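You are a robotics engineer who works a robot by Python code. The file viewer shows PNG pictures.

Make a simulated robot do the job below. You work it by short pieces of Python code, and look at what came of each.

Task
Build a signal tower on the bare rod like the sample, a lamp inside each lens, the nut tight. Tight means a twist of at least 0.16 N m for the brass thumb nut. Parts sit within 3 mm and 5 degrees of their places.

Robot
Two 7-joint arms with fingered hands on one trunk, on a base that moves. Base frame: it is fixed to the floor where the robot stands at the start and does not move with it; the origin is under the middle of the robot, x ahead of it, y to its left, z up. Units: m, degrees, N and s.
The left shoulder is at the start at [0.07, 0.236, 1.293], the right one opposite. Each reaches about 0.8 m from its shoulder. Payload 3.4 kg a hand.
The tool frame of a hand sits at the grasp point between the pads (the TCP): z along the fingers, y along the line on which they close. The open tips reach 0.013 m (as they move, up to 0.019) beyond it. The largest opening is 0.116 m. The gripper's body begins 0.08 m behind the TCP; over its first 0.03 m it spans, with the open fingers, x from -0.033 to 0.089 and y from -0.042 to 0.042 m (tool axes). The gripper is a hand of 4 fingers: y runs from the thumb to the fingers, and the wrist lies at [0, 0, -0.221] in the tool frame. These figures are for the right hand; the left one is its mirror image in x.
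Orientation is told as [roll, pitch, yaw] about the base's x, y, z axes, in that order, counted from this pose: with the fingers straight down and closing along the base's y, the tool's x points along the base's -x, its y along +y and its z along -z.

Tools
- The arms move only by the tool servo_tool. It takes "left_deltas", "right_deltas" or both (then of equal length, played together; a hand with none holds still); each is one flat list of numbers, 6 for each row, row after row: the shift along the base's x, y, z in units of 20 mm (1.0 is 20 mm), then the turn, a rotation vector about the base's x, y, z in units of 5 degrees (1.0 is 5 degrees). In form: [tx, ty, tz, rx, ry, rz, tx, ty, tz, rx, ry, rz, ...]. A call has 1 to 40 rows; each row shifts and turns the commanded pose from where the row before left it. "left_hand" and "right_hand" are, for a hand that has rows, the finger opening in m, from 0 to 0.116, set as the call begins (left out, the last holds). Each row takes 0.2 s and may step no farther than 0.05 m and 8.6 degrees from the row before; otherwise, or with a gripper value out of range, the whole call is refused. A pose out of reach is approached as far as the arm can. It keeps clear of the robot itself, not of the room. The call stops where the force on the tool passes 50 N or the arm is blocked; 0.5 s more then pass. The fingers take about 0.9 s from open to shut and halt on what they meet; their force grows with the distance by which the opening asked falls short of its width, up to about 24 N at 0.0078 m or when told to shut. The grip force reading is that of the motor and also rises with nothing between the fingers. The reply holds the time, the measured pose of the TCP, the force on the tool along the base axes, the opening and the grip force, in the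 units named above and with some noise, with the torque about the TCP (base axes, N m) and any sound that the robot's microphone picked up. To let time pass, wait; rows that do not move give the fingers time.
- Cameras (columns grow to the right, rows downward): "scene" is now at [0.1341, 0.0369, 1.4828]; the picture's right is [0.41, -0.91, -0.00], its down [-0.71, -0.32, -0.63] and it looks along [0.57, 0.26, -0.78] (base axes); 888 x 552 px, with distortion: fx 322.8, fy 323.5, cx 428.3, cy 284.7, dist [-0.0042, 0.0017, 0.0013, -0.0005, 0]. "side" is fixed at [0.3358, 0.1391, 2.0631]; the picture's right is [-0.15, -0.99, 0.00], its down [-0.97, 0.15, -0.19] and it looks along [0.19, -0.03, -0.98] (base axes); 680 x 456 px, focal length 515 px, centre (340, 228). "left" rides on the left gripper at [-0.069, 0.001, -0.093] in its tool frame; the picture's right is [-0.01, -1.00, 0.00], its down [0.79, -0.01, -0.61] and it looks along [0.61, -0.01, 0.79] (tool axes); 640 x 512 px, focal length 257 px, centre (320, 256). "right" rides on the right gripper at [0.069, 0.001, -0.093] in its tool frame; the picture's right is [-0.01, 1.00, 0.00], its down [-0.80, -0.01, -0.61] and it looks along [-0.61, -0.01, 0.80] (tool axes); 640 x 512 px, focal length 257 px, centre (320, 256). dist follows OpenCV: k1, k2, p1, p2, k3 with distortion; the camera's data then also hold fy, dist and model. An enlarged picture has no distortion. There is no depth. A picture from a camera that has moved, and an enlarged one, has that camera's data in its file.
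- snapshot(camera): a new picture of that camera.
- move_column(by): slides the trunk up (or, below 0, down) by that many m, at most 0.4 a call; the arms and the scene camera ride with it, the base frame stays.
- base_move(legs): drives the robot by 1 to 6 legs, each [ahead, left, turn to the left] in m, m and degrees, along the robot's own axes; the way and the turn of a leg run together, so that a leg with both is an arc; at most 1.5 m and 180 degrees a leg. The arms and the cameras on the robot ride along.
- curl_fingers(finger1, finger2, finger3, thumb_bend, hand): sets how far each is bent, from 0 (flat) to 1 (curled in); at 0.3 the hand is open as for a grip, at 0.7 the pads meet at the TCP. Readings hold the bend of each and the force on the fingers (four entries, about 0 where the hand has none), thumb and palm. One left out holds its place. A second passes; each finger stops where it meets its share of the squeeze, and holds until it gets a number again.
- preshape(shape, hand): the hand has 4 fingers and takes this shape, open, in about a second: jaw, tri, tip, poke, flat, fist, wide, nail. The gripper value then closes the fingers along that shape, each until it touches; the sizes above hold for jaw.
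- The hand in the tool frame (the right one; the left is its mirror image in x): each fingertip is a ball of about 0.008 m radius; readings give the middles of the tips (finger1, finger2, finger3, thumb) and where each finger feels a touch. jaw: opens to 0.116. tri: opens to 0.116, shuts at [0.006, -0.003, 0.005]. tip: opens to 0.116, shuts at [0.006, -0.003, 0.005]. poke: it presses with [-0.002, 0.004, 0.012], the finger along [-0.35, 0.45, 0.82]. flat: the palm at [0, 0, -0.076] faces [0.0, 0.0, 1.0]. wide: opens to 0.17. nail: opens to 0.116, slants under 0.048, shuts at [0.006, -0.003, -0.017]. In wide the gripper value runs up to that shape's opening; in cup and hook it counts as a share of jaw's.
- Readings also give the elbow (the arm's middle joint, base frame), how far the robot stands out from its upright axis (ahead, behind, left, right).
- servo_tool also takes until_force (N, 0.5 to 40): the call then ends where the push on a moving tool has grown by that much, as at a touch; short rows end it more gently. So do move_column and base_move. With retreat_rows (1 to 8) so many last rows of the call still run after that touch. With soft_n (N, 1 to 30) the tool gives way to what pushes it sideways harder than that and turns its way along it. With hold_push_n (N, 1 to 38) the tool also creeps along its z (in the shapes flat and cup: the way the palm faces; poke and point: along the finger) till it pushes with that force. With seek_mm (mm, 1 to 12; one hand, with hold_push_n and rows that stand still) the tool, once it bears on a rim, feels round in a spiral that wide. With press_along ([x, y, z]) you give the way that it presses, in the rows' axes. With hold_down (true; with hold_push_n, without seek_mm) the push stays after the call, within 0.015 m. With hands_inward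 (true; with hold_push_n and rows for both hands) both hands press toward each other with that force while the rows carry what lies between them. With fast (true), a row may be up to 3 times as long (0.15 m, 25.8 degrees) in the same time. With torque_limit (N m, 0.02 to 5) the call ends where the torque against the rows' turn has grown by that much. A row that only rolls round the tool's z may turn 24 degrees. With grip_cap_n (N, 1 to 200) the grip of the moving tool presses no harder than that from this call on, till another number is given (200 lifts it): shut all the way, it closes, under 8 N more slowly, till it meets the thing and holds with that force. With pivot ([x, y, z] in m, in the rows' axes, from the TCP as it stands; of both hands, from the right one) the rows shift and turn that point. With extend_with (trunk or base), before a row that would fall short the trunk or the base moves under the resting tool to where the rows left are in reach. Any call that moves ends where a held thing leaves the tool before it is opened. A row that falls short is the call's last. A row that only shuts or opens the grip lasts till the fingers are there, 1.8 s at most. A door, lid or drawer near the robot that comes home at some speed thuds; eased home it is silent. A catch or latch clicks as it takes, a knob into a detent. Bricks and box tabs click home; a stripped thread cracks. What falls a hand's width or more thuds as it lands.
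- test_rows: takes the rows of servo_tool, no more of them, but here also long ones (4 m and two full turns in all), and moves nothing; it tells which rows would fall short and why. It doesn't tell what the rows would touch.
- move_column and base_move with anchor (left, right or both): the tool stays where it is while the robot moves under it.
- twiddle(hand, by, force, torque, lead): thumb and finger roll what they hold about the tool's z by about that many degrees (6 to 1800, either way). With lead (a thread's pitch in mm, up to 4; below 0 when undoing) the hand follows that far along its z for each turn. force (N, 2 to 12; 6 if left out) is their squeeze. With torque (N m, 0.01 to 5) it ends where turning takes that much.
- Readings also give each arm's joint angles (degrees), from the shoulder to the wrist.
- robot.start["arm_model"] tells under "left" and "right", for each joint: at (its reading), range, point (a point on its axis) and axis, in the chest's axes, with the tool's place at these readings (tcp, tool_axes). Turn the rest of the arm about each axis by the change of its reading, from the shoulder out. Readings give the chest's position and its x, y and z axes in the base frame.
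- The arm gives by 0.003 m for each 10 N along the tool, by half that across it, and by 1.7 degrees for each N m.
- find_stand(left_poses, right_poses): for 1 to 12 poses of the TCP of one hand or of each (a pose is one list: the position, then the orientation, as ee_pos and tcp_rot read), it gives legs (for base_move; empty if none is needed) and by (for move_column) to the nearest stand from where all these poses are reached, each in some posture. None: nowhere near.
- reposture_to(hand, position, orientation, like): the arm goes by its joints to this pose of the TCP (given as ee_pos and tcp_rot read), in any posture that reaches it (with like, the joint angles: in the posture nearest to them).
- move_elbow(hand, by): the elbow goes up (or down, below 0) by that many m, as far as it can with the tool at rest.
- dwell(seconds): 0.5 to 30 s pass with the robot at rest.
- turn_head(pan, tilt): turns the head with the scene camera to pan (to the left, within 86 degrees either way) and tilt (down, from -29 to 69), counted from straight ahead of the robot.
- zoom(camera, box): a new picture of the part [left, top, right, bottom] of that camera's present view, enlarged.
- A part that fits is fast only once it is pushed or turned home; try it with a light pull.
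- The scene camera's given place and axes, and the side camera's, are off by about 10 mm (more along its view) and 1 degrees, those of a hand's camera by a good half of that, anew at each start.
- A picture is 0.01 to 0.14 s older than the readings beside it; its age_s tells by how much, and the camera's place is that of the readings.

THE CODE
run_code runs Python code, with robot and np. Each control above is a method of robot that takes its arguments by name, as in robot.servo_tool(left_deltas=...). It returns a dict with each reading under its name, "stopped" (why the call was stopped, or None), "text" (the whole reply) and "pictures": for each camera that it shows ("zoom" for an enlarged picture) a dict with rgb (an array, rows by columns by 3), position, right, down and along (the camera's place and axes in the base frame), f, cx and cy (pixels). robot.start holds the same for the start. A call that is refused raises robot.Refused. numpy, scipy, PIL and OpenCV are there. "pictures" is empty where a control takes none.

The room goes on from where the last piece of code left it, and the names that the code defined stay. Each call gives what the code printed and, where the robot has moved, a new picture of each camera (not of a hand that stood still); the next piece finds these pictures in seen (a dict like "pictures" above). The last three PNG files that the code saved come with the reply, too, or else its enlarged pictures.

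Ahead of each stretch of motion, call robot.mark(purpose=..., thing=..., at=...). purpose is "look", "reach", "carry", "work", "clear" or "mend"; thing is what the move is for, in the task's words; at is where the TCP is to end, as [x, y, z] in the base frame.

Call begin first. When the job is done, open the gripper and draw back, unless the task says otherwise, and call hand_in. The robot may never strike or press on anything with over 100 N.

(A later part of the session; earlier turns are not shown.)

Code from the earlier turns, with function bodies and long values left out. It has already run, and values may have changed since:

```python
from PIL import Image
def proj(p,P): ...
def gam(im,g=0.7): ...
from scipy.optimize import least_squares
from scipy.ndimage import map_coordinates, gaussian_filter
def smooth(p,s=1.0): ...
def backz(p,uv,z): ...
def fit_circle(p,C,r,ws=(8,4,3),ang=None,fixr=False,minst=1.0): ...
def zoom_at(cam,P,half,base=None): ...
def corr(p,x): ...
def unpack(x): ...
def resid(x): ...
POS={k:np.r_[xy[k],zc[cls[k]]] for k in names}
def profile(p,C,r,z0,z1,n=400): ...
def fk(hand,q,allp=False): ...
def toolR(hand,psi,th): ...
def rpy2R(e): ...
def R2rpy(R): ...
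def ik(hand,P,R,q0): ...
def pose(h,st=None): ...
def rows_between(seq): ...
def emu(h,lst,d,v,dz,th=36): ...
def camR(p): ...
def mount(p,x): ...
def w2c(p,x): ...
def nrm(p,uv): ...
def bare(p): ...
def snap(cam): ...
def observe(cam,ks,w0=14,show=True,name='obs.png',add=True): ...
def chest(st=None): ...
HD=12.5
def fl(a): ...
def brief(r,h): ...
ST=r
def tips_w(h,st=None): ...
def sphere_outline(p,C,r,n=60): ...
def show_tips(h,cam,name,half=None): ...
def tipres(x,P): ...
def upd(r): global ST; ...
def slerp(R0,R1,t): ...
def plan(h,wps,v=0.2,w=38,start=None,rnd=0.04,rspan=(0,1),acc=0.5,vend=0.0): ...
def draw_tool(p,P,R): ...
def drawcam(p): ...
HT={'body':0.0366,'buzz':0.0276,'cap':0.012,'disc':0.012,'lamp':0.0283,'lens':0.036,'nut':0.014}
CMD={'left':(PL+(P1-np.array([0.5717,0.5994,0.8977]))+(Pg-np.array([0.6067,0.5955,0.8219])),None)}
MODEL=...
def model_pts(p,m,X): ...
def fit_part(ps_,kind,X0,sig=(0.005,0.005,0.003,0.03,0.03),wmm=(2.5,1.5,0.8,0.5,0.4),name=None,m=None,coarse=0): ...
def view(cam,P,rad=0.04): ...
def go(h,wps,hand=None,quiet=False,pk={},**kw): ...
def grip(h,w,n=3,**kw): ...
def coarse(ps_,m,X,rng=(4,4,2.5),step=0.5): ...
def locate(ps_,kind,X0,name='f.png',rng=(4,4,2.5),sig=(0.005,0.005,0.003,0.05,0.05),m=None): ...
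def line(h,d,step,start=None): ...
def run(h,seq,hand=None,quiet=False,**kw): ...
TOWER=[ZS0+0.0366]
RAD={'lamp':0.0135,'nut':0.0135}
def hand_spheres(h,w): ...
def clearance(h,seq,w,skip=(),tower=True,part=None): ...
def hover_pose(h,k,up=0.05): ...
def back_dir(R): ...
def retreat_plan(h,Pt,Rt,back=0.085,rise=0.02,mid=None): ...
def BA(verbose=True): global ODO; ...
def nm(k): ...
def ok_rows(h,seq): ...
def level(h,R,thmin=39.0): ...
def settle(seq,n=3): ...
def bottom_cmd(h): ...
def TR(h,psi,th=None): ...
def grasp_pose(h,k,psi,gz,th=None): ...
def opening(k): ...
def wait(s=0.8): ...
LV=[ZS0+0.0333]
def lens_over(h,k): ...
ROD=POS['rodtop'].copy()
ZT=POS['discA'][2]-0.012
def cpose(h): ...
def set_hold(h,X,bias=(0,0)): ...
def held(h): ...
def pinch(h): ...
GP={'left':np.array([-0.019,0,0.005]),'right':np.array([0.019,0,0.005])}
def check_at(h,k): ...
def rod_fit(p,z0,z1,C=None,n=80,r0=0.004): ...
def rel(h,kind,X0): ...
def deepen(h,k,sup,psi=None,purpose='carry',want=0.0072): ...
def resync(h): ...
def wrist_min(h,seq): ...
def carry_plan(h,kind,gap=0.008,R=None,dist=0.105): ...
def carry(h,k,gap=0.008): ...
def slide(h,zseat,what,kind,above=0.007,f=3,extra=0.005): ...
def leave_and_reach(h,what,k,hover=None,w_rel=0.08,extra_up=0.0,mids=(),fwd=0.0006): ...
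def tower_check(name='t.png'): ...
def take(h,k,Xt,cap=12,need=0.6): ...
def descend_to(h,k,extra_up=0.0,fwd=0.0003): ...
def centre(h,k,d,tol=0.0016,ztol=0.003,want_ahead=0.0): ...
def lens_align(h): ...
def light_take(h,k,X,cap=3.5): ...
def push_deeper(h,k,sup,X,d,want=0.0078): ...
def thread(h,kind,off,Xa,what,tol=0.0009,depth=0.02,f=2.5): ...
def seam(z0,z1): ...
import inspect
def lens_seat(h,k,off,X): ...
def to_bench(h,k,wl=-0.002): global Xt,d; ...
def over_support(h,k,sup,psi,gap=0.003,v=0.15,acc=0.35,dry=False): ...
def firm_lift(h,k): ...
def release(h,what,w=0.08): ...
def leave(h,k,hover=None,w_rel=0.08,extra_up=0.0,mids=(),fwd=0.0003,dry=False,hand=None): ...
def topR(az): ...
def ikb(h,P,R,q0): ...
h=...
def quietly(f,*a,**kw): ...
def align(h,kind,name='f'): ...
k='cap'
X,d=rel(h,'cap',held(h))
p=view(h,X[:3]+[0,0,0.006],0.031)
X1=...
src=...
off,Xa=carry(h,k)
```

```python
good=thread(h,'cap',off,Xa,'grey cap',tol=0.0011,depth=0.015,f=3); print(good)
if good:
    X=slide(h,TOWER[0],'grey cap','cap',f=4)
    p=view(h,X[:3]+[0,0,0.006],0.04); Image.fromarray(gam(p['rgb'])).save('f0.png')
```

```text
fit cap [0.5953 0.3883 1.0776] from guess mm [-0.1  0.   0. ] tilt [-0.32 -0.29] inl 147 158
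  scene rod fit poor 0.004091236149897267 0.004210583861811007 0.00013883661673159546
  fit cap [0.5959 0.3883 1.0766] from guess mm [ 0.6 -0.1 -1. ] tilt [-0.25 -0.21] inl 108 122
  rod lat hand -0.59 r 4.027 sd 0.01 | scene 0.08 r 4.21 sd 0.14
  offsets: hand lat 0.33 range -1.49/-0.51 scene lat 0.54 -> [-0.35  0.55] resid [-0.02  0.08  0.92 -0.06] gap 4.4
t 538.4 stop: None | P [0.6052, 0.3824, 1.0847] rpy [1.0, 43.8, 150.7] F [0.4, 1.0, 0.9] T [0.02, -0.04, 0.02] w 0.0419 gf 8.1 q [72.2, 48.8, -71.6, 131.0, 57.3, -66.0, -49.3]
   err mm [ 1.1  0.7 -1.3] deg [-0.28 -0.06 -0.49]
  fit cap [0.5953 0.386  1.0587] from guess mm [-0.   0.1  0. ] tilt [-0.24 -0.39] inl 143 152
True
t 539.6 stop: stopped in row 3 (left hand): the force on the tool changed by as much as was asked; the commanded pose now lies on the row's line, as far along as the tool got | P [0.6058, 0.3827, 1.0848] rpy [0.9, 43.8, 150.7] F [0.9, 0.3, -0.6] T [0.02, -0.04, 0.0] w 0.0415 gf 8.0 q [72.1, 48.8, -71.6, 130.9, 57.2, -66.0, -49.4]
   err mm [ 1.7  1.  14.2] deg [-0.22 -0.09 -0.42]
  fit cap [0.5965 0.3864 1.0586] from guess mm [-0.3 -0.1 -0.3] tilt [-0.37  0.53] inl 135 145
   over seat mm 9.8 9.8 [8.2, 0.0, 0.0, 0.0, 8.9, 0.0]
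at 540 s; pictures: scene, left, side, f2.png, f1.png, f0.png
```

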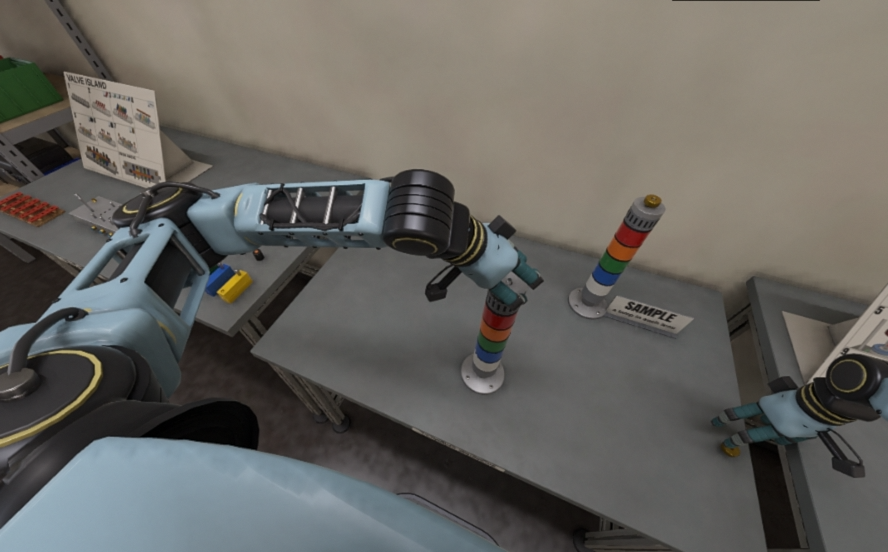

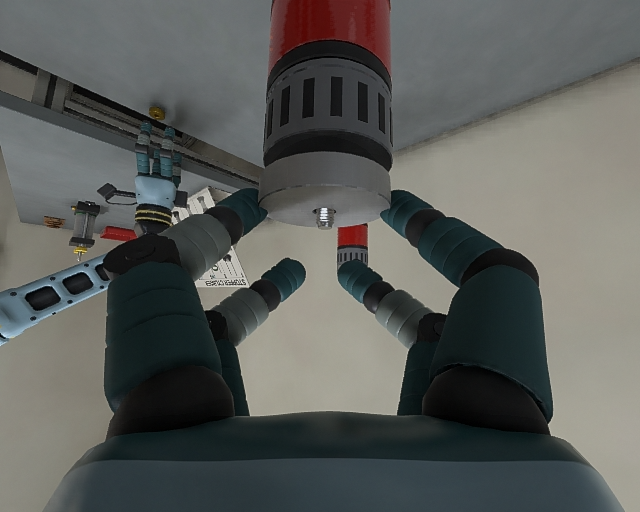

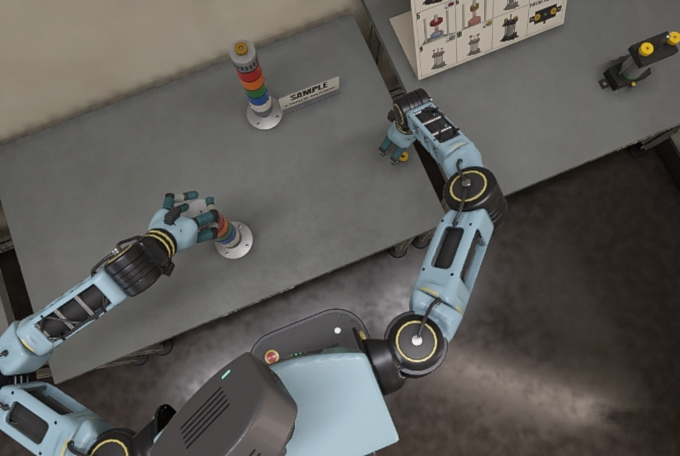

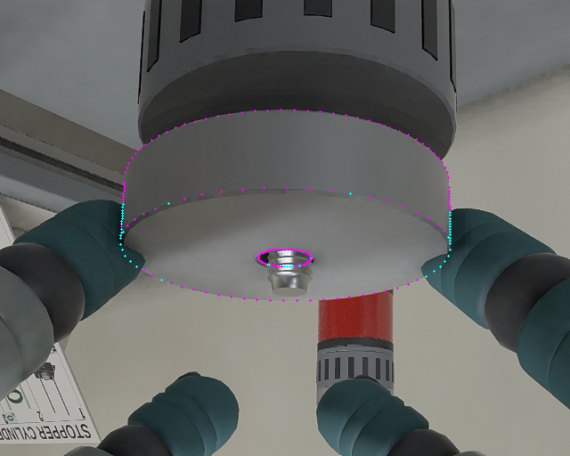

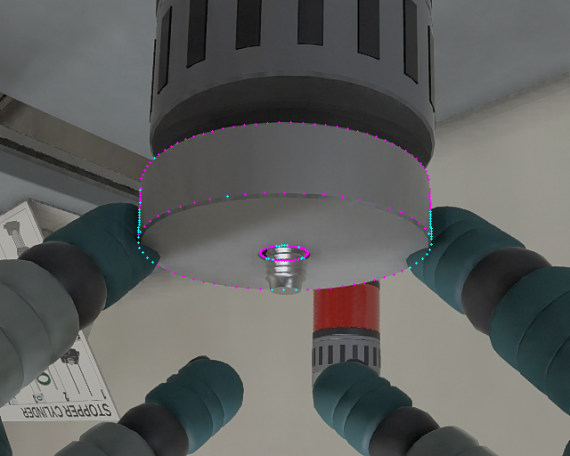

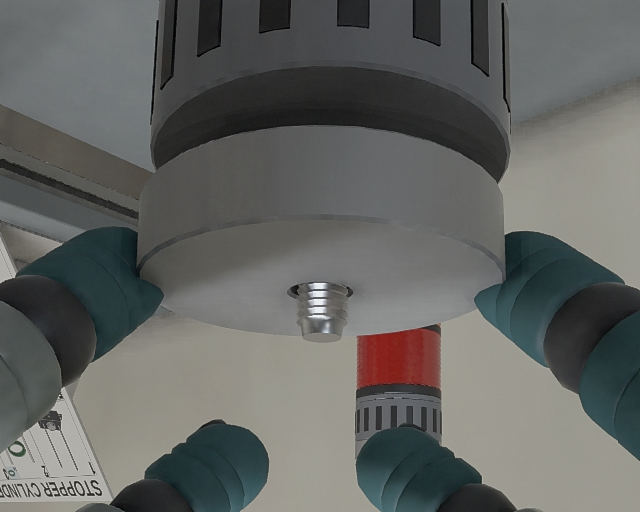

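```python
r=wait(0.5); print(r[h+'_mean force'],r[h+'_wrist_torque'])
pa=view(h,ROD-[0,0,0.003],0.012); pb=view('scene',ROD-[0,0,0.003],0.02); pc=view('side',ROD,0.02)
Image.fromarray(gam(pa['rgb'])).save('f0.png'); Image.fromarray(gam(pb['rgb'])).save('f1.png')
Xh=held(h); Xa=locate([view(h,Xh[:3]+[0,0,.006],0.04)],'cap',Xh,name='f2.png')
```

```text
[0.16, -0.01, -0.73] [0.0, 0.02, 0.01]
  fit cap [0.5966 0.3865 1.0585] from guess mm [-0.3  0.  -0.4] tilt [-0.37  0.8 ] inl 141 148
at 540 s; pictures: scene, side, f0.png, f1.png, f2.png
```

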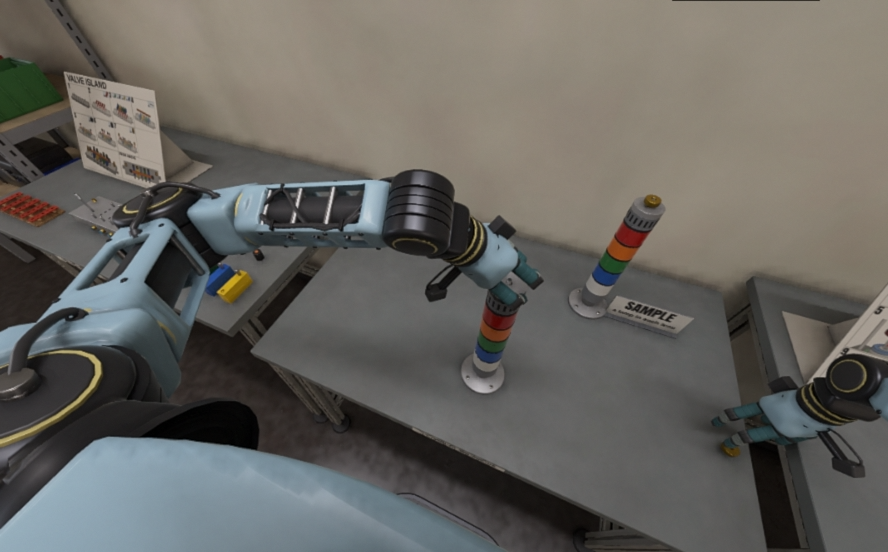

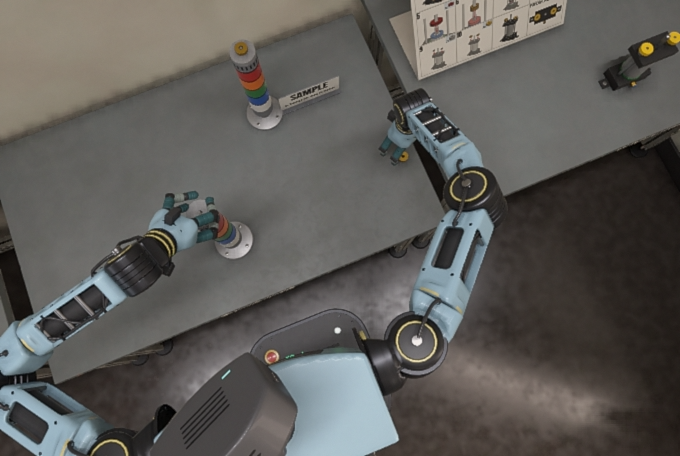

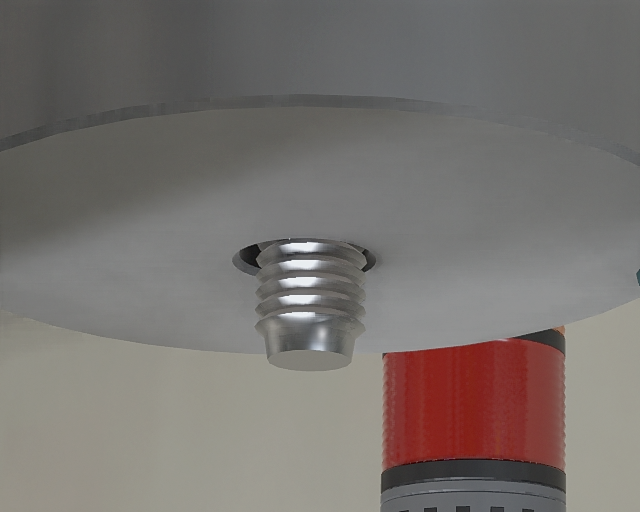

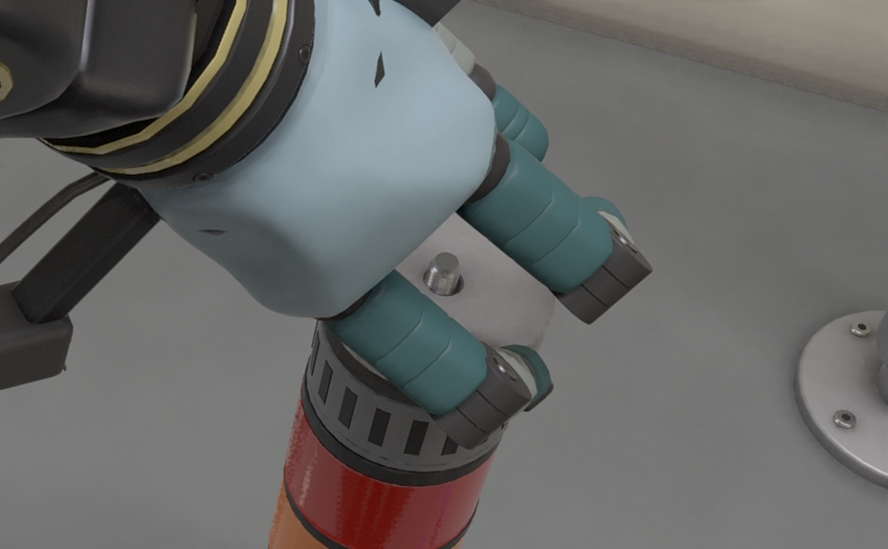

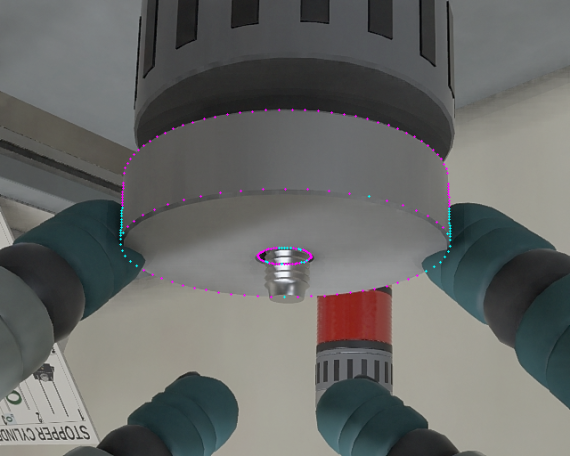

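```python
set_hold(h,Xa)
robot.mark(purpose='carry',thing='grey cap',at=fl(CMD[h][0]+[0,0.0006,-0.0098]))
seq=settle(line(h,[0.0001,0.0006,0],0.001),1); seq+=line(h,[0,0,-0.014],0.002,seq[-1])[1:]
r=run(h,seq,until_force=4)
Xh=held(h); X=locate([view(h,Xh[:3]+[0,0,.006],0.04)],'cap',Xh,name='f2.png'); print('over seat',(X[2]-TOWER[0])*1000)
p=view(h,X[:3]+[0,0,0.006],0.04); Image.fromarray(gam(p['rgb'])).save('f0.png')
```

```text
t 542.4 stop: stopped in row 9 (left hand): the force on the tool changed by as much as was asked; the commanded pose now lies on the row's line, as far along as the tool got | P [0.6056, 0.3829, 1.0764] rpy [0.9, 43.8, 150.7] F [-0.4, -0.1, 1.0] T [0.01, 0.01, -0.02] w 0.0417 gf 7.7 q [71.1, 49.1, -72.2, 130.9, 56.0, -65.2, -49.4]
   err mm [1.4 0.6 5.6] deg [-0.22 -0.09 -0.42]
  fit cap [0.5958 0.3879 1.0504] from guess mm [ 0.1 -0.1  0.3] tilt [-0.35 -0.18] inl 134 142
over seat 1.5477044145146834
at 542 s; pictures: scene, left, side, f2.png, f0.png
```

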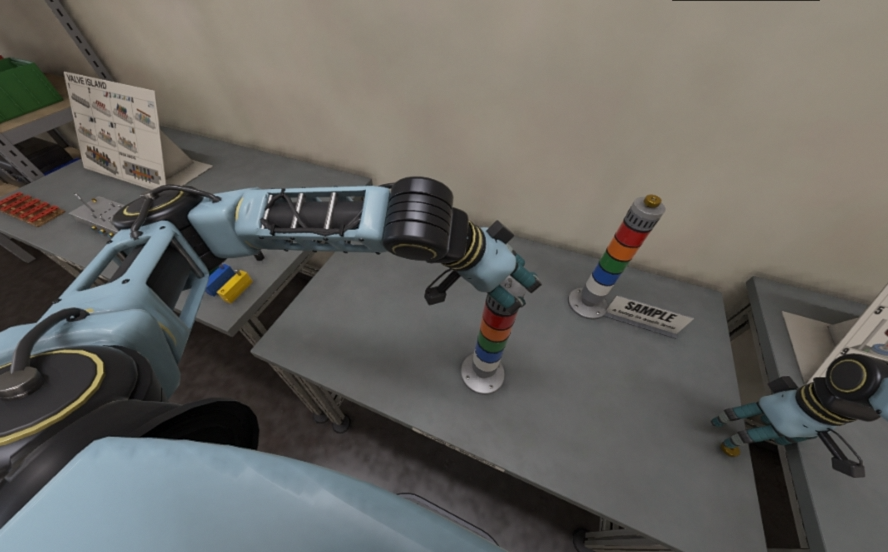

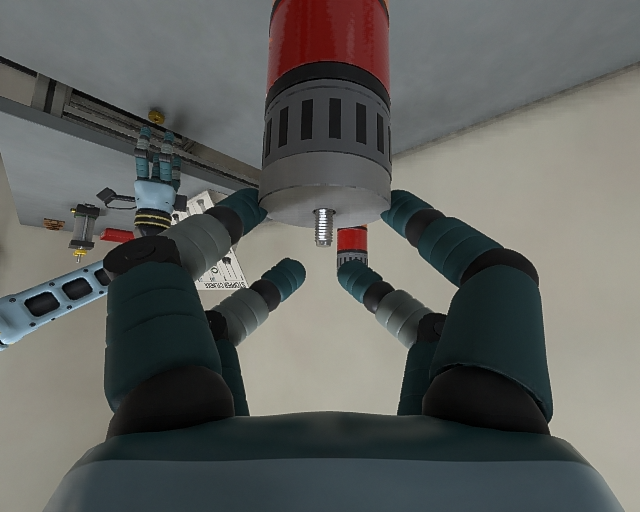

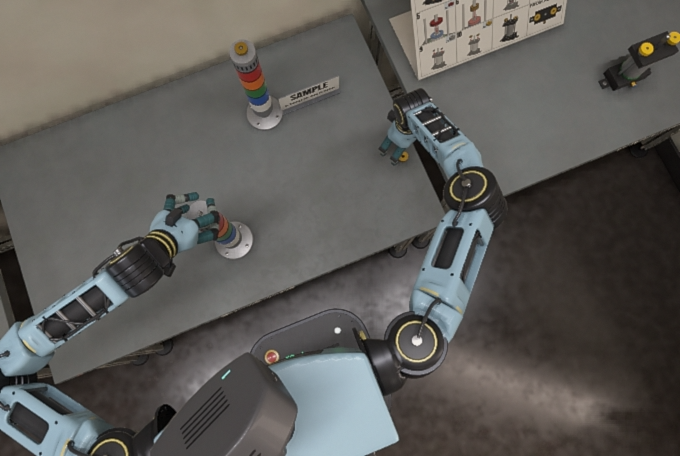

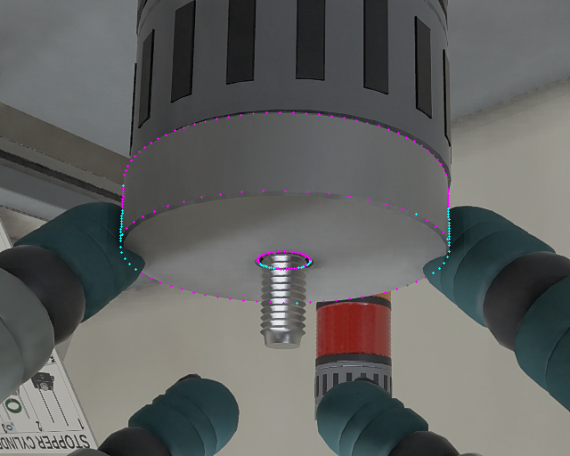

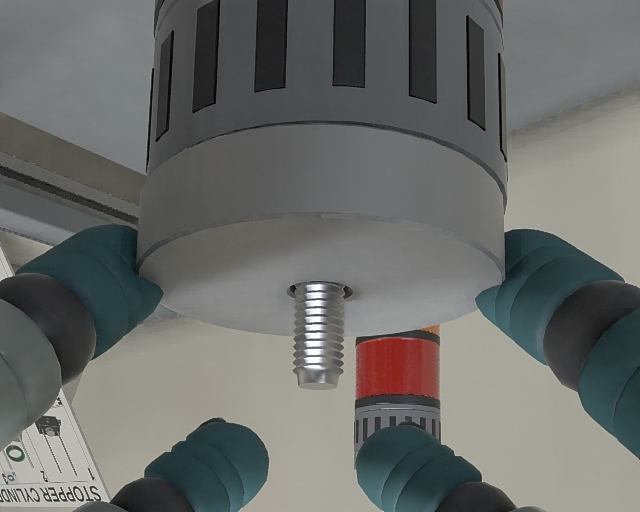

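```python
TOWER[0]=LV[0]+0.0276+0.012
P,R=CMD[h]; az=np.radians(105); Rp=TR(h,105-180-HD,44); Pp=np.r_[ROD[:2]+0.16*np.array([np.cos(az),np.sin(az)]),1.075]
w1=P+[0,0,0.035]+back_dir(R)*0.012
seq=plan(h,[(w1,None),(w1+[-0.02,0.07,0.0],None),(Pp,Rp)],start=CMD[h],v=0.13,rspan=(0.18,1),rnd=0.025,acc=0.3)
c=clearance(h,seq,0.08); wm=wrist_min(h,seq); print(wm,len(seq))
if c>0.005 and wm>0.258 and ok_rows(h,seq):
    release(h,'grey cap')
    robot.mark(purpose='clear',thing='grey cap',at=fl(Pp)); r=run(h,seq); wait(0.5)
    pl=view('left',ROD-[0,0,0.02],0.05); Image.fromarray(gam(pl['rgb'])).save('f0.png')
    pr_=view('right',POS['nut'],0.022); Image.fromarray(gam(pr_['rgb'])).save('f1.png')
    ps=view('scene',ROD-[0,0,0.02],0.05); Image.fromarray(gam(ps['rgb'])).save('f2.png')
```

```text
clear [('tower', 10), ('rod', 34), ('sample', 291), ('foot', 302)]
0.2828344822816493 11
  test: every row is in reach
   tips [[-0.0192, 0.0476, 0.0047], [0.0183, 0.0472, 0.0054], [0.0193, -0.047, 0.0046], [-0.019, -0.0489, 0.0047]] [0.0, 0.1, 0.1, 0.1, 0.0, 0.1]
t 546.2 stop: None | P [0.5579, 0.544, 1.0762] rpy [-0.2, 44.2, 104.5] F [0.9, -0.2, -0.3] T [-0.03, 0.01, 0.0] w 0.0801 gf 0.1 q [61.7, 72.9, -58.8, 107.8, 120.7, -71.4, -150.0]
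   err mm [2.6 1.6 1.2] deg [-0.16 -0.19 -0.36]
at 547 s; pictures: scene, left, side, f0.png, f1.png, f2.png
```

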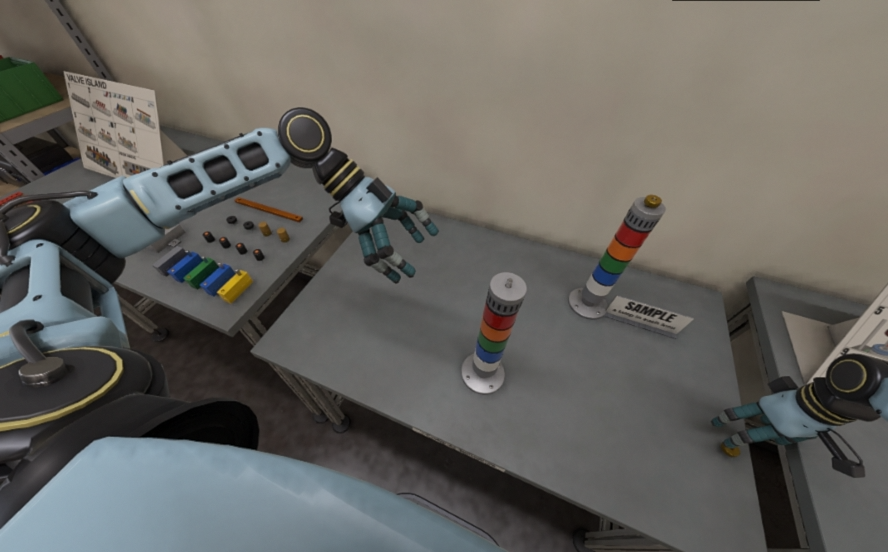

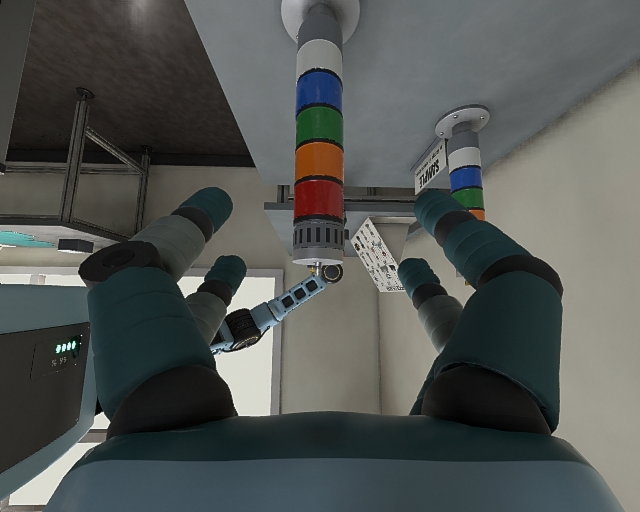

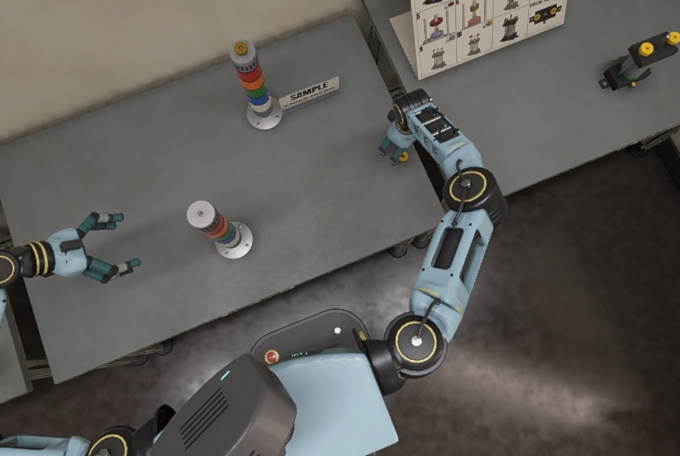

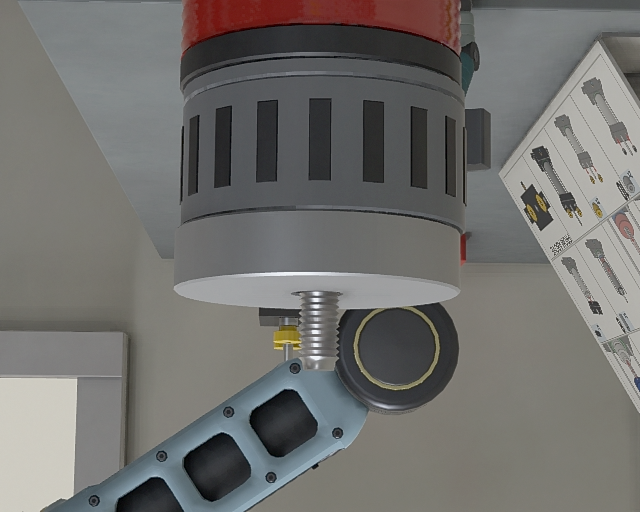

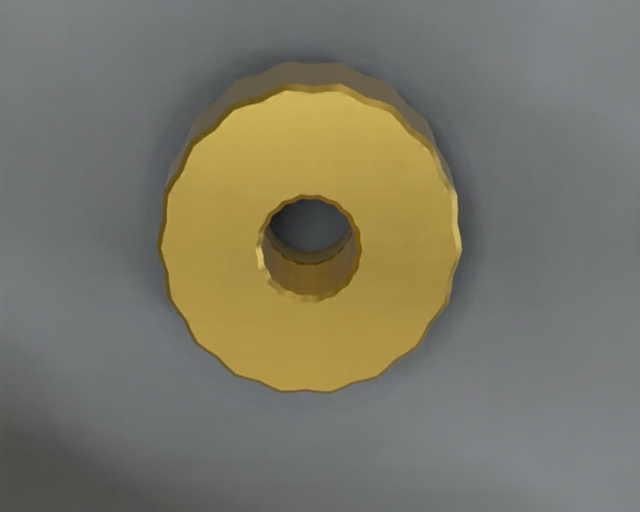

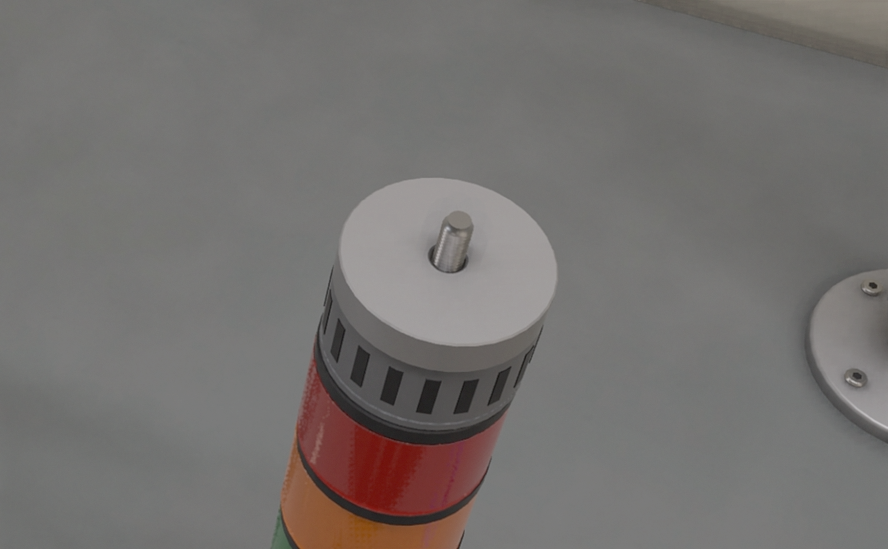

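```python
h='right'; k='nut'
MODEL['nut']={'r':0.0131,'z':(0.0055,0.0135),'top':[(0.0042,0.0135)]}
B=np.r_[POS[k][:2],ZT]
Xn=locate([view(h,B+[0,0,0.007],0.022)],'nut',B,name='f1.png',rng=(4,4,1),sig=(0.004,0.004,0.001,0.002,0.002))
P,R=cpose(h); print('cpose-CMD',((P-CMD[h][0])*1000).round(1), 'pinch-nut',((P+R@GP[h]-Xn[:3])*1000).round(1))
Rg=CMD[h][1]; gp=GP[h]+[0,0.0015,0]
Pg=np.r_[Xn[:2],ZT+0.0115]-Rg@gp-np.r_[(P-CMD[h][0])[:2]*0.7,0]
seq=plan(h,[(Pg,Rg)],start=CMD[h],v=0.07,acc=0.2)
if ok_rows(h,seq):
    robot.mark(purpose='reach',thing='brass thumb nut',at=fl(Pg)); r=run(h,seq,hand=0.046); wait(0.5)
    Xt,d=check_at(h,k); P,R=cpose(h); print('in tool',(R.T@(Xt[:3]-P)*1000).round(2),ST[h+'_fingertips'],ST[h+'_finger forces'])
```

```text
fit nut [ 0.7471 -0.0885  0.7415] from guess mm [-0.3 -1.6  3.2] tilt [ 0.01 -0.01] inl 114 137
cpose-CMD [ 1.4 -4.1 -0.4] pinch-nut [ 1.7 -2.5 67.4]
  test: every row is in reach
t 548.7 stop: None | P [0.761, -0.0783, 0.7539] rpy [-0.4, -0.3, 39.9] F [0.4, -0.2, 0.4] T [0.02, -0.01, 0.0] w 0.0464 gf 0.0 q [69.1, 44.3, -114.8, 43.8, 109.7, -51.8, -121.1]
   err mm [-0.7 -3.8 -0.9] deg [-0.11 -0.49 -0.1 ]
  fit nut [ 0.7463 -0.0894  0.743 ] from guess mm [-1.2 -2.5  4.8] tilt [-0.02  0.01] inl 116 151
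  pinch-part: ahead 2.3 left -0.7 up 5.2
in tool [19.38  2.39 10.18] [[0.0184, 0.0305, 0.0037], [-0.0192, 0.0306, 0.0047], [-0.0193, -0.0313, 0.0041], [0.0191, -0.0306, 0.0053]] [0.1, 0.1, 0.0, 0.0, 0.0, 0.0]
at 549 s; pictures: scene, right, side, f1.png, f0.png
```

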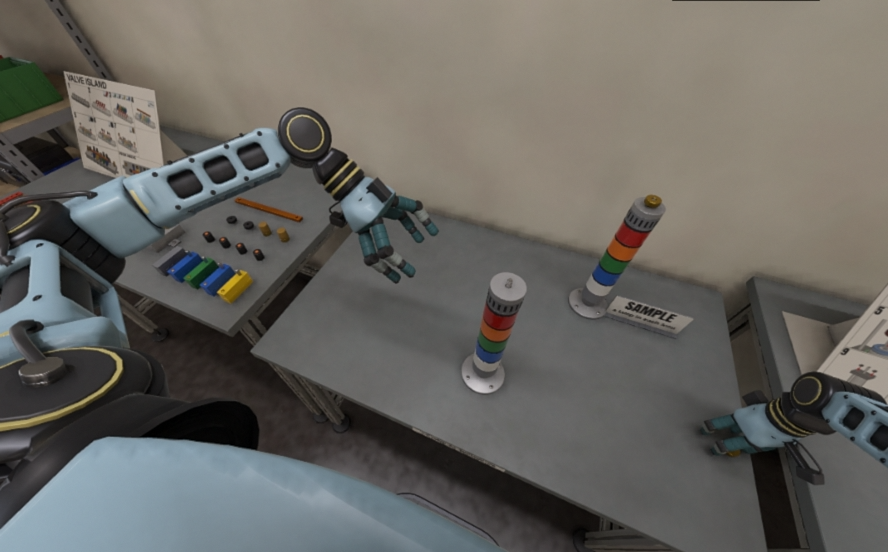

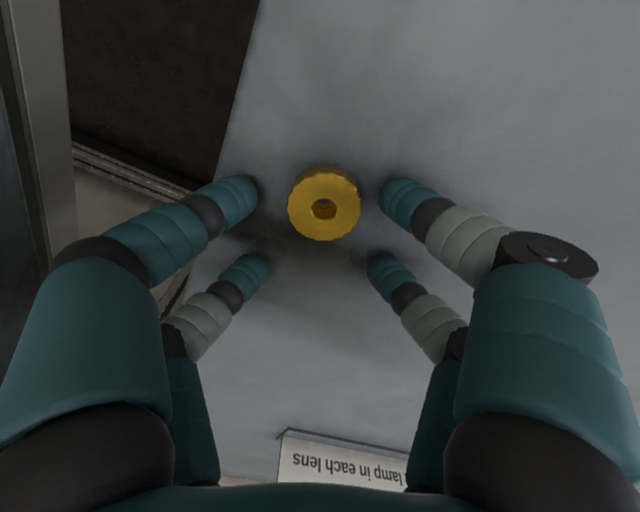

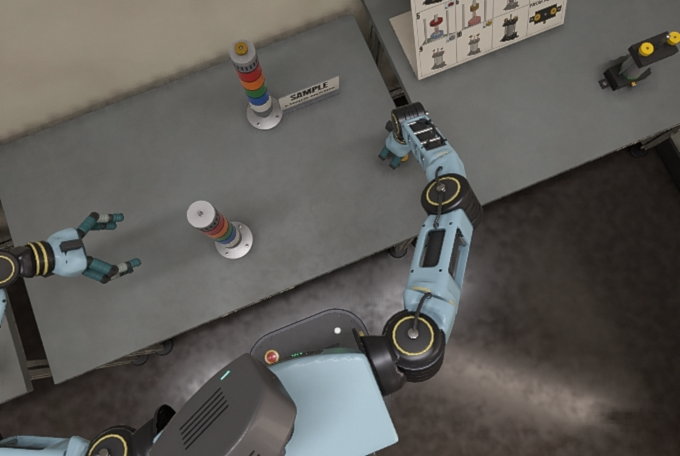

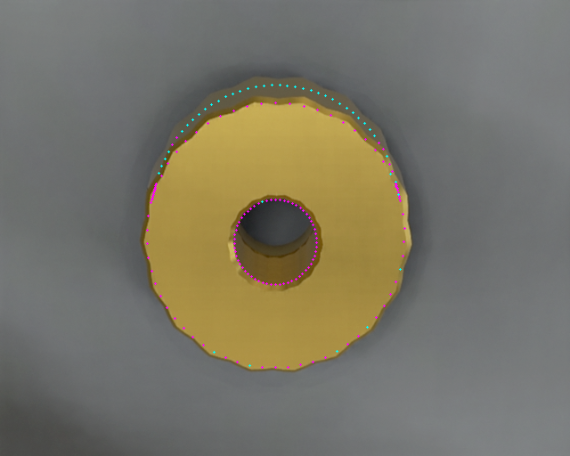

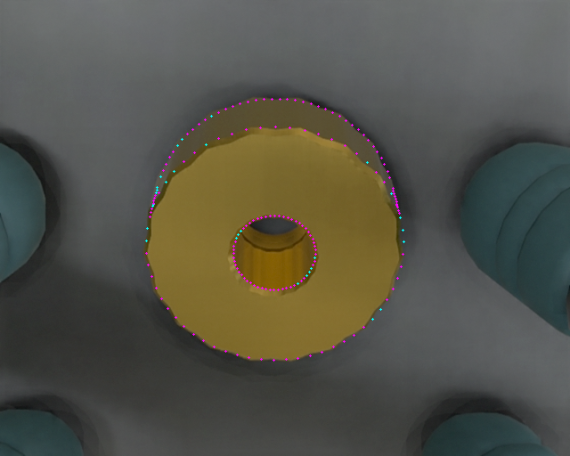

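```python
pn=view(h,np.r_[Xt[:2],ZT+0.009],0.02)
def gold_outline(p,C,z):
    # radial edge search on the top plane: outer rim (far half) and hole
    im=smooth(p,0.8); out=[]
    for a in np.radians(np.arange(0,360,3)):
        rr=np.arange(0.0105,0.017,0.00002); Pn=np.c_[C[0]+rr*np.cos(a),C[1]+rr*np.sin(a),np.full(len(rr),z)]; uv=proj(p,Pn)
        c=np.stack([map_coordinates(im[...,i],[uv[:,1]-.5,uv[:,0]-.5],order=1) for i in range(3)],-1); g=(c[:,0]-c[:,2])/(c.sum(1)+1)
        i=np.argmin(g[4:]-g[:-4])+2; out.append(Pn[i,:2])
    return np.array(out)
def circfit(Q):
    s=least_squares(lambda x:np.hypot(*(Q-x[:2]).T)-x[2],np.r_[Q.mean(0),0.0135],loss='soft_l1',f_scale=0.0002); return s.x,s.fun
for p_,nme in((pr_,'hover'),(pn,'near')):
    Q=gold_outline(p_,POS['nut'],ZT+0.0135); cdir=(np.array(p_['position'])[:2]-POS['nut'][:2]); cdir/=np.linalg.norm(cdir)
    u=(Q-POS['nut'][:2]); u/=np.linalg.norm(u,axis=1)[:,None]; sel=u@cdir<0.1
    x,res_=circfit(Q[sel]); print(nme,x.round(5),(res_.min()*1000).round(2),(res_.max()*1000).round(2),'cam z',p_['position'][2])
Image.fromarray(gam(pn['rgb'])).save('f0.png')
```

```text
hover [ 0.74761 -0.08793  0.01399] -0.25 0.24 cam z 0.8989015038881657
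near [ 0.74827 -0.08792  0.01394] -0.4 0.28 cam z 0.838211226746206
at 549 s; pictures: f0.png
```

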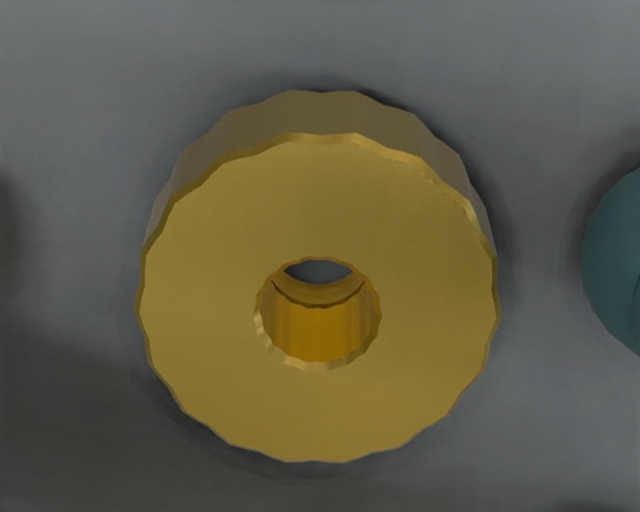

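```python
MODEL['nut']={'r':0.01382,'z':(0.0055,0.0145),'top':[(0.0043,0.0145)]}; HT['nut']=0.015; RAD['nut']=0.014
B=np.array([0.748,-0.088,ZT])
Xn=locate([pn],'nut',B,name='f1.png',rng=(2,2,1),sig=(0.004,0.004,0.002,0.002,0.002))
P,R=cpose(h); print('in tool',(R.T@(Xn[:3]-P)*1000).round(2)); print(R.round(3))
```

```text
fit nut [ 0.7481 -0.0877  0.7375] from guess mm [ 0.1  0.3 -0.8] tilt [-0.01 -0.  ] inl 115 171
in tool [16.96  2.53 15.76]
[[-0.767 -0.642  0.006]
 [-0.642  0.767 -0.003]
 [-0.003 -0.006 -1.   ]]
at 549 s; pictures: f1.png
```

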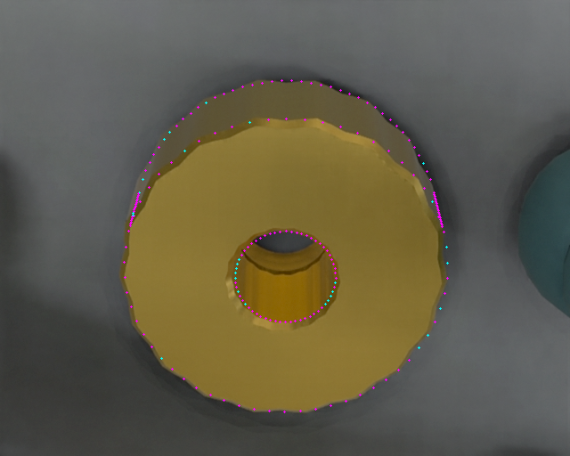

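```python
e=R@np.array([0.0170,0.0020,0]); e[2]=0.0007
robot.mark(purpose='reach',thing='brass thumb nut',at=fl(CMD[h][0]+e))
r=go(h,[(CMD[h][0]+e,None)],pk=dict(v=0.03,acc=0.1)); r=wait(0.5)
def nut_in_tool(X0,name='f0.png',sig=(0.004,0.004,0.002,0.02,0.02)):
    X=locate([view(h,X0[:3]+[0,0,0.009],0.024)],'nut',X0,name=name,rng=(2.4,2.4,1.5),sig=sig)
    P,R=cpose(h); t=R.T@(X[:3]-P); print('  in tool',(t*1000).round(2),ST[h+'_fingertips'],ST[h+'_finger forces']); return X,t
Xn,t=nut_in_tool(Xn[:3],sig=(0.004,0.004,0.002,0.002,0.002))
if abs(t[0])<0.0018 and abs(t[1])<0.0025:
    r=grip(h,0.0,n=1,grip_cap_n=12,quiet=True)
    for i in range(3):
        r=wait(0.5); print(r['time_s'],r[h+'_finger forces'],r[h+'_finger_force'],r[h+'_fingertips'],r.get(h+'_touch'),r[h+'_mean force'])
        if min(r[h+'_finger forces'][i] for i in(0,1,2,4))>3: break
    Xn,t=nut_in_tool(Xn[:3],name='f1.png')
```

```text
t 550.6 stop: None | P [0.7485, -0.0866, 0.7537] rpy [-0.3, -0.2, 39.8] F [0.2, 1.8, 0.0] T [-0.06, 0.01, 0.02] w 0.0464 gf 0.1 q [70.1, 48.4, -115.7, 50.1, 107.4, -50.1, -118.7]
   err mm [ 1.2 -2.7 -1.8] deg [-0.1  -0.35 -0.2 ]
  fit nut [ 0.7473 -0.0872  0.7378] from guess mm [-0.8  0.5  0.4] tilt [-0.01  0.  ] inl 160 182
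  in tool [ 1.15  0.5  15.53] [[0.0184, 0.0305, 0.0037], [-0.0192, 0.0306, 0.0047], [-0.0193, -0.0313, 0.0041], [0.0191, -0.0306, 0.0053]] [0.0, 0.0, 0.0, 0.1, 1.3, 0.0]
   tips [[0.0187, 0.006, 0.0045], [-0.0196, 0.0008, 0.0031], [-0.0186, -0.0096, 0.0031], [0.0183, -0.0052, 0.004]] [0.0, 0.0, 0.0, 0.0, 0.1, 0.0]
553.8 [4.6, 0.0, 0.0, 0.0, 7.3, 0.0] 12.0 [[0.0193, 0.0052, 0.0036], [-0.0196, 0.0008, 0.0031], [-0.0191, -0.0079, 0.0022], [0.02, -0.0009, 0.0029]] [[0.013, 0.0008, 0.003], None, None, [0.0138, -0.0049, -0.001]] [-0.07, 0.03, -0.05]
554.3 [0.0, 0.0, 0.1, 0.0, 0.1, 0.0] 12.1 [[0.0193, 0.0052, 0.0036], [-0.0196, 0.0008, 0.0031], [-0.0191, -0.0079, 0.0022], [0.0199, -0.0029, 0.0024]] None [0.2, 0.22, 0.07]
554.9 [0.0, 0.0, 0.0, 0.1, 0.0, 0.0] 12.2 [[0.0193, 0.0052, 0.0036], [-0.0196, 0.0008, 0.0031], [-0.0191, -0.0079, 0.0022], [0.0199, -0.0029, 0.0024]] None [0.16, -0.13, 0.15]
  fit nut [ 0.7511 -0.0884  0.7365] from guess mm [ 3.9 -1.2 -1.4] tilt [-0.09  0.27] inl 68 97
  in tool [-1.65 -0.94 16.75] [[0.0193, 0.0052, 0.0036], [-0.0196, 0.0008, 0.0031], [-0.0191, -0.0079, 0.0022], [0.0199, -0.0029, 0.0024]] [0.0, 0.0, 0.0, 0.1, 0.0, 0.0]
at 555 s; pictures: scene, right, side, f0.png, f1.png
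```

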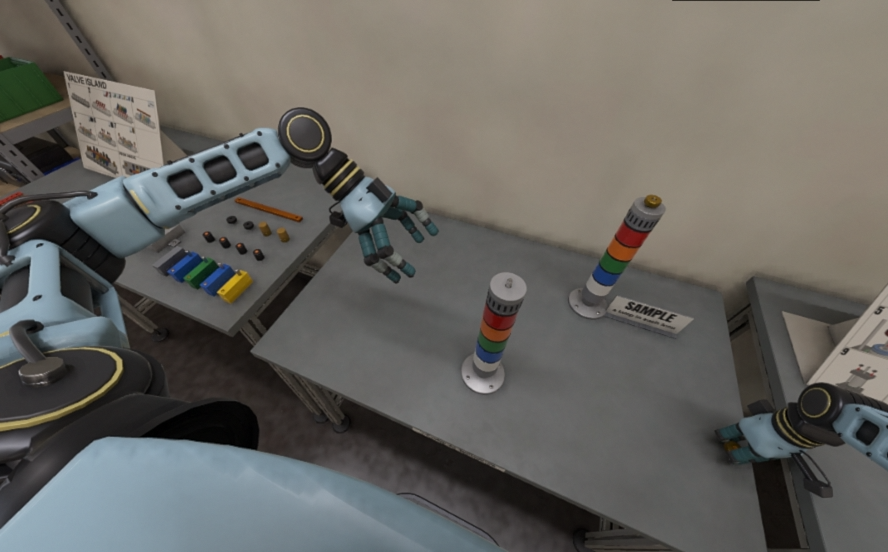

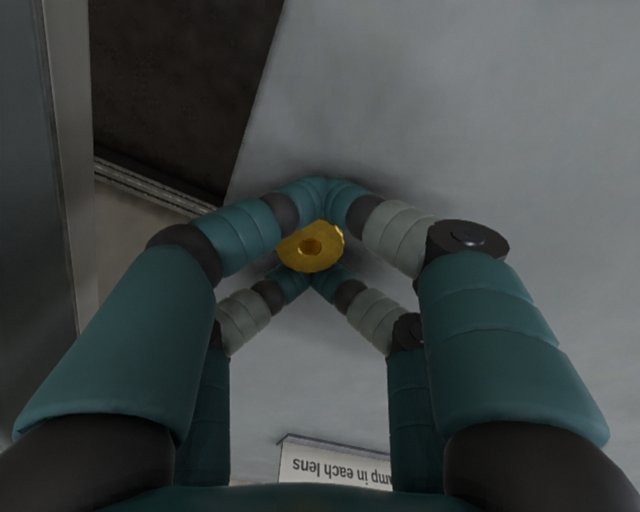

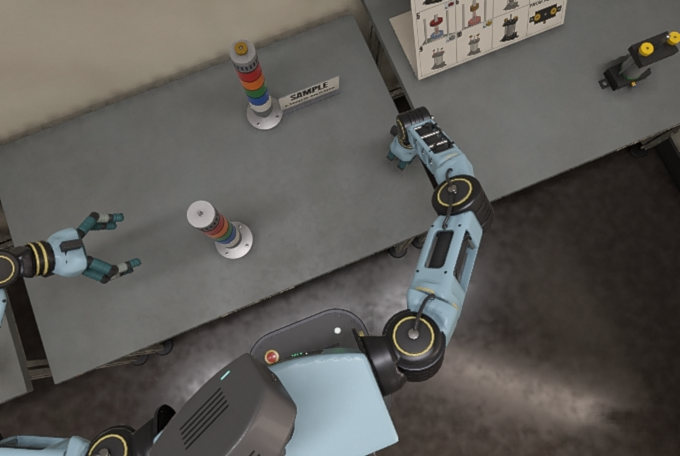

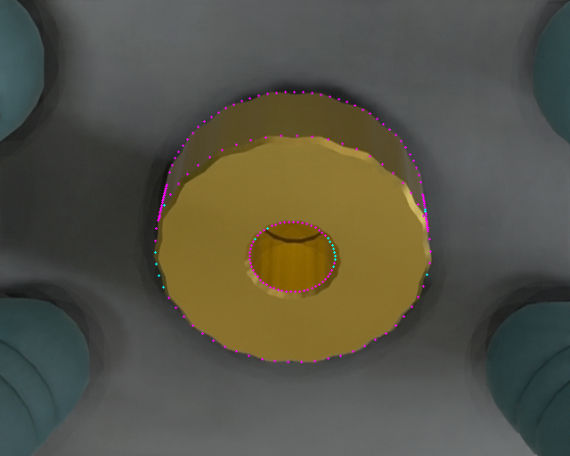

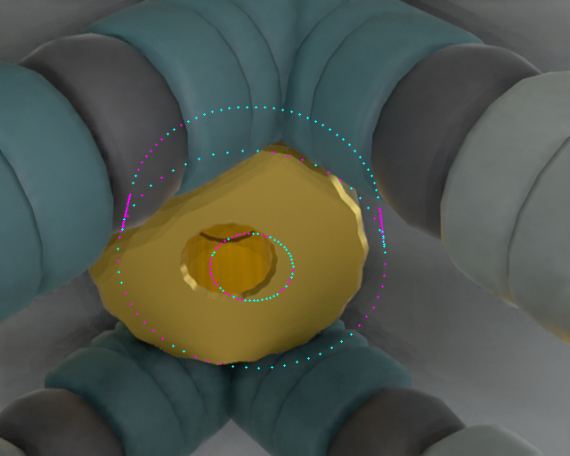

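```python
robot.mark(purpose='mend',thing='brass thumb nut',at=fl(CMD[h][0]+[0,0,0.001]))
r=run(h,settle(line(h,[0,0,0.001],0.001),2),hand=0.046,grip_cap_n=200)
P,R=cpose(h)
Xn,t=nut_in_tool(P+R@np.array([-0.001,-0.0035,0.0165]),sig=(0.004,0.004,0.002,0.002,0.002))
```

```text
t 556.0 stop: None | P [0.7492, -0.0854, 0.7548] rpy [-0.6, -0.2, 39.9] F [-0.4, 2.3, 1.7] T [-0.17, -0.06, 0.0] w 0.0493 gf 17.8 q [70.3, 48.6, -115.7, 50.4, 107.1, -50.2, -118.3]
   err mm [ 1.9 -1.5 -1.7] deg [-0.33 -0.54 -0.1 ]
  fit nut [ 0.7552 -0.0879  0.7389] from guess mm [ 3.4 -0.2  0.8] tilt [ 0.   -0.01] inl 53 67
  in tool [-3.49 -5.86 15.76] [[0.0196, 0.0279, 0.005], [-0.0182, 0.0279, 0.0053], [-0.019, -0.0347, 0.0044], [0.0184, -0.0343, 0.004]] [0.0, 0.0, 6.6, 0.0, 9.8, 0.0]
at 556 s; pictures: scene, right, side, f0.png
```

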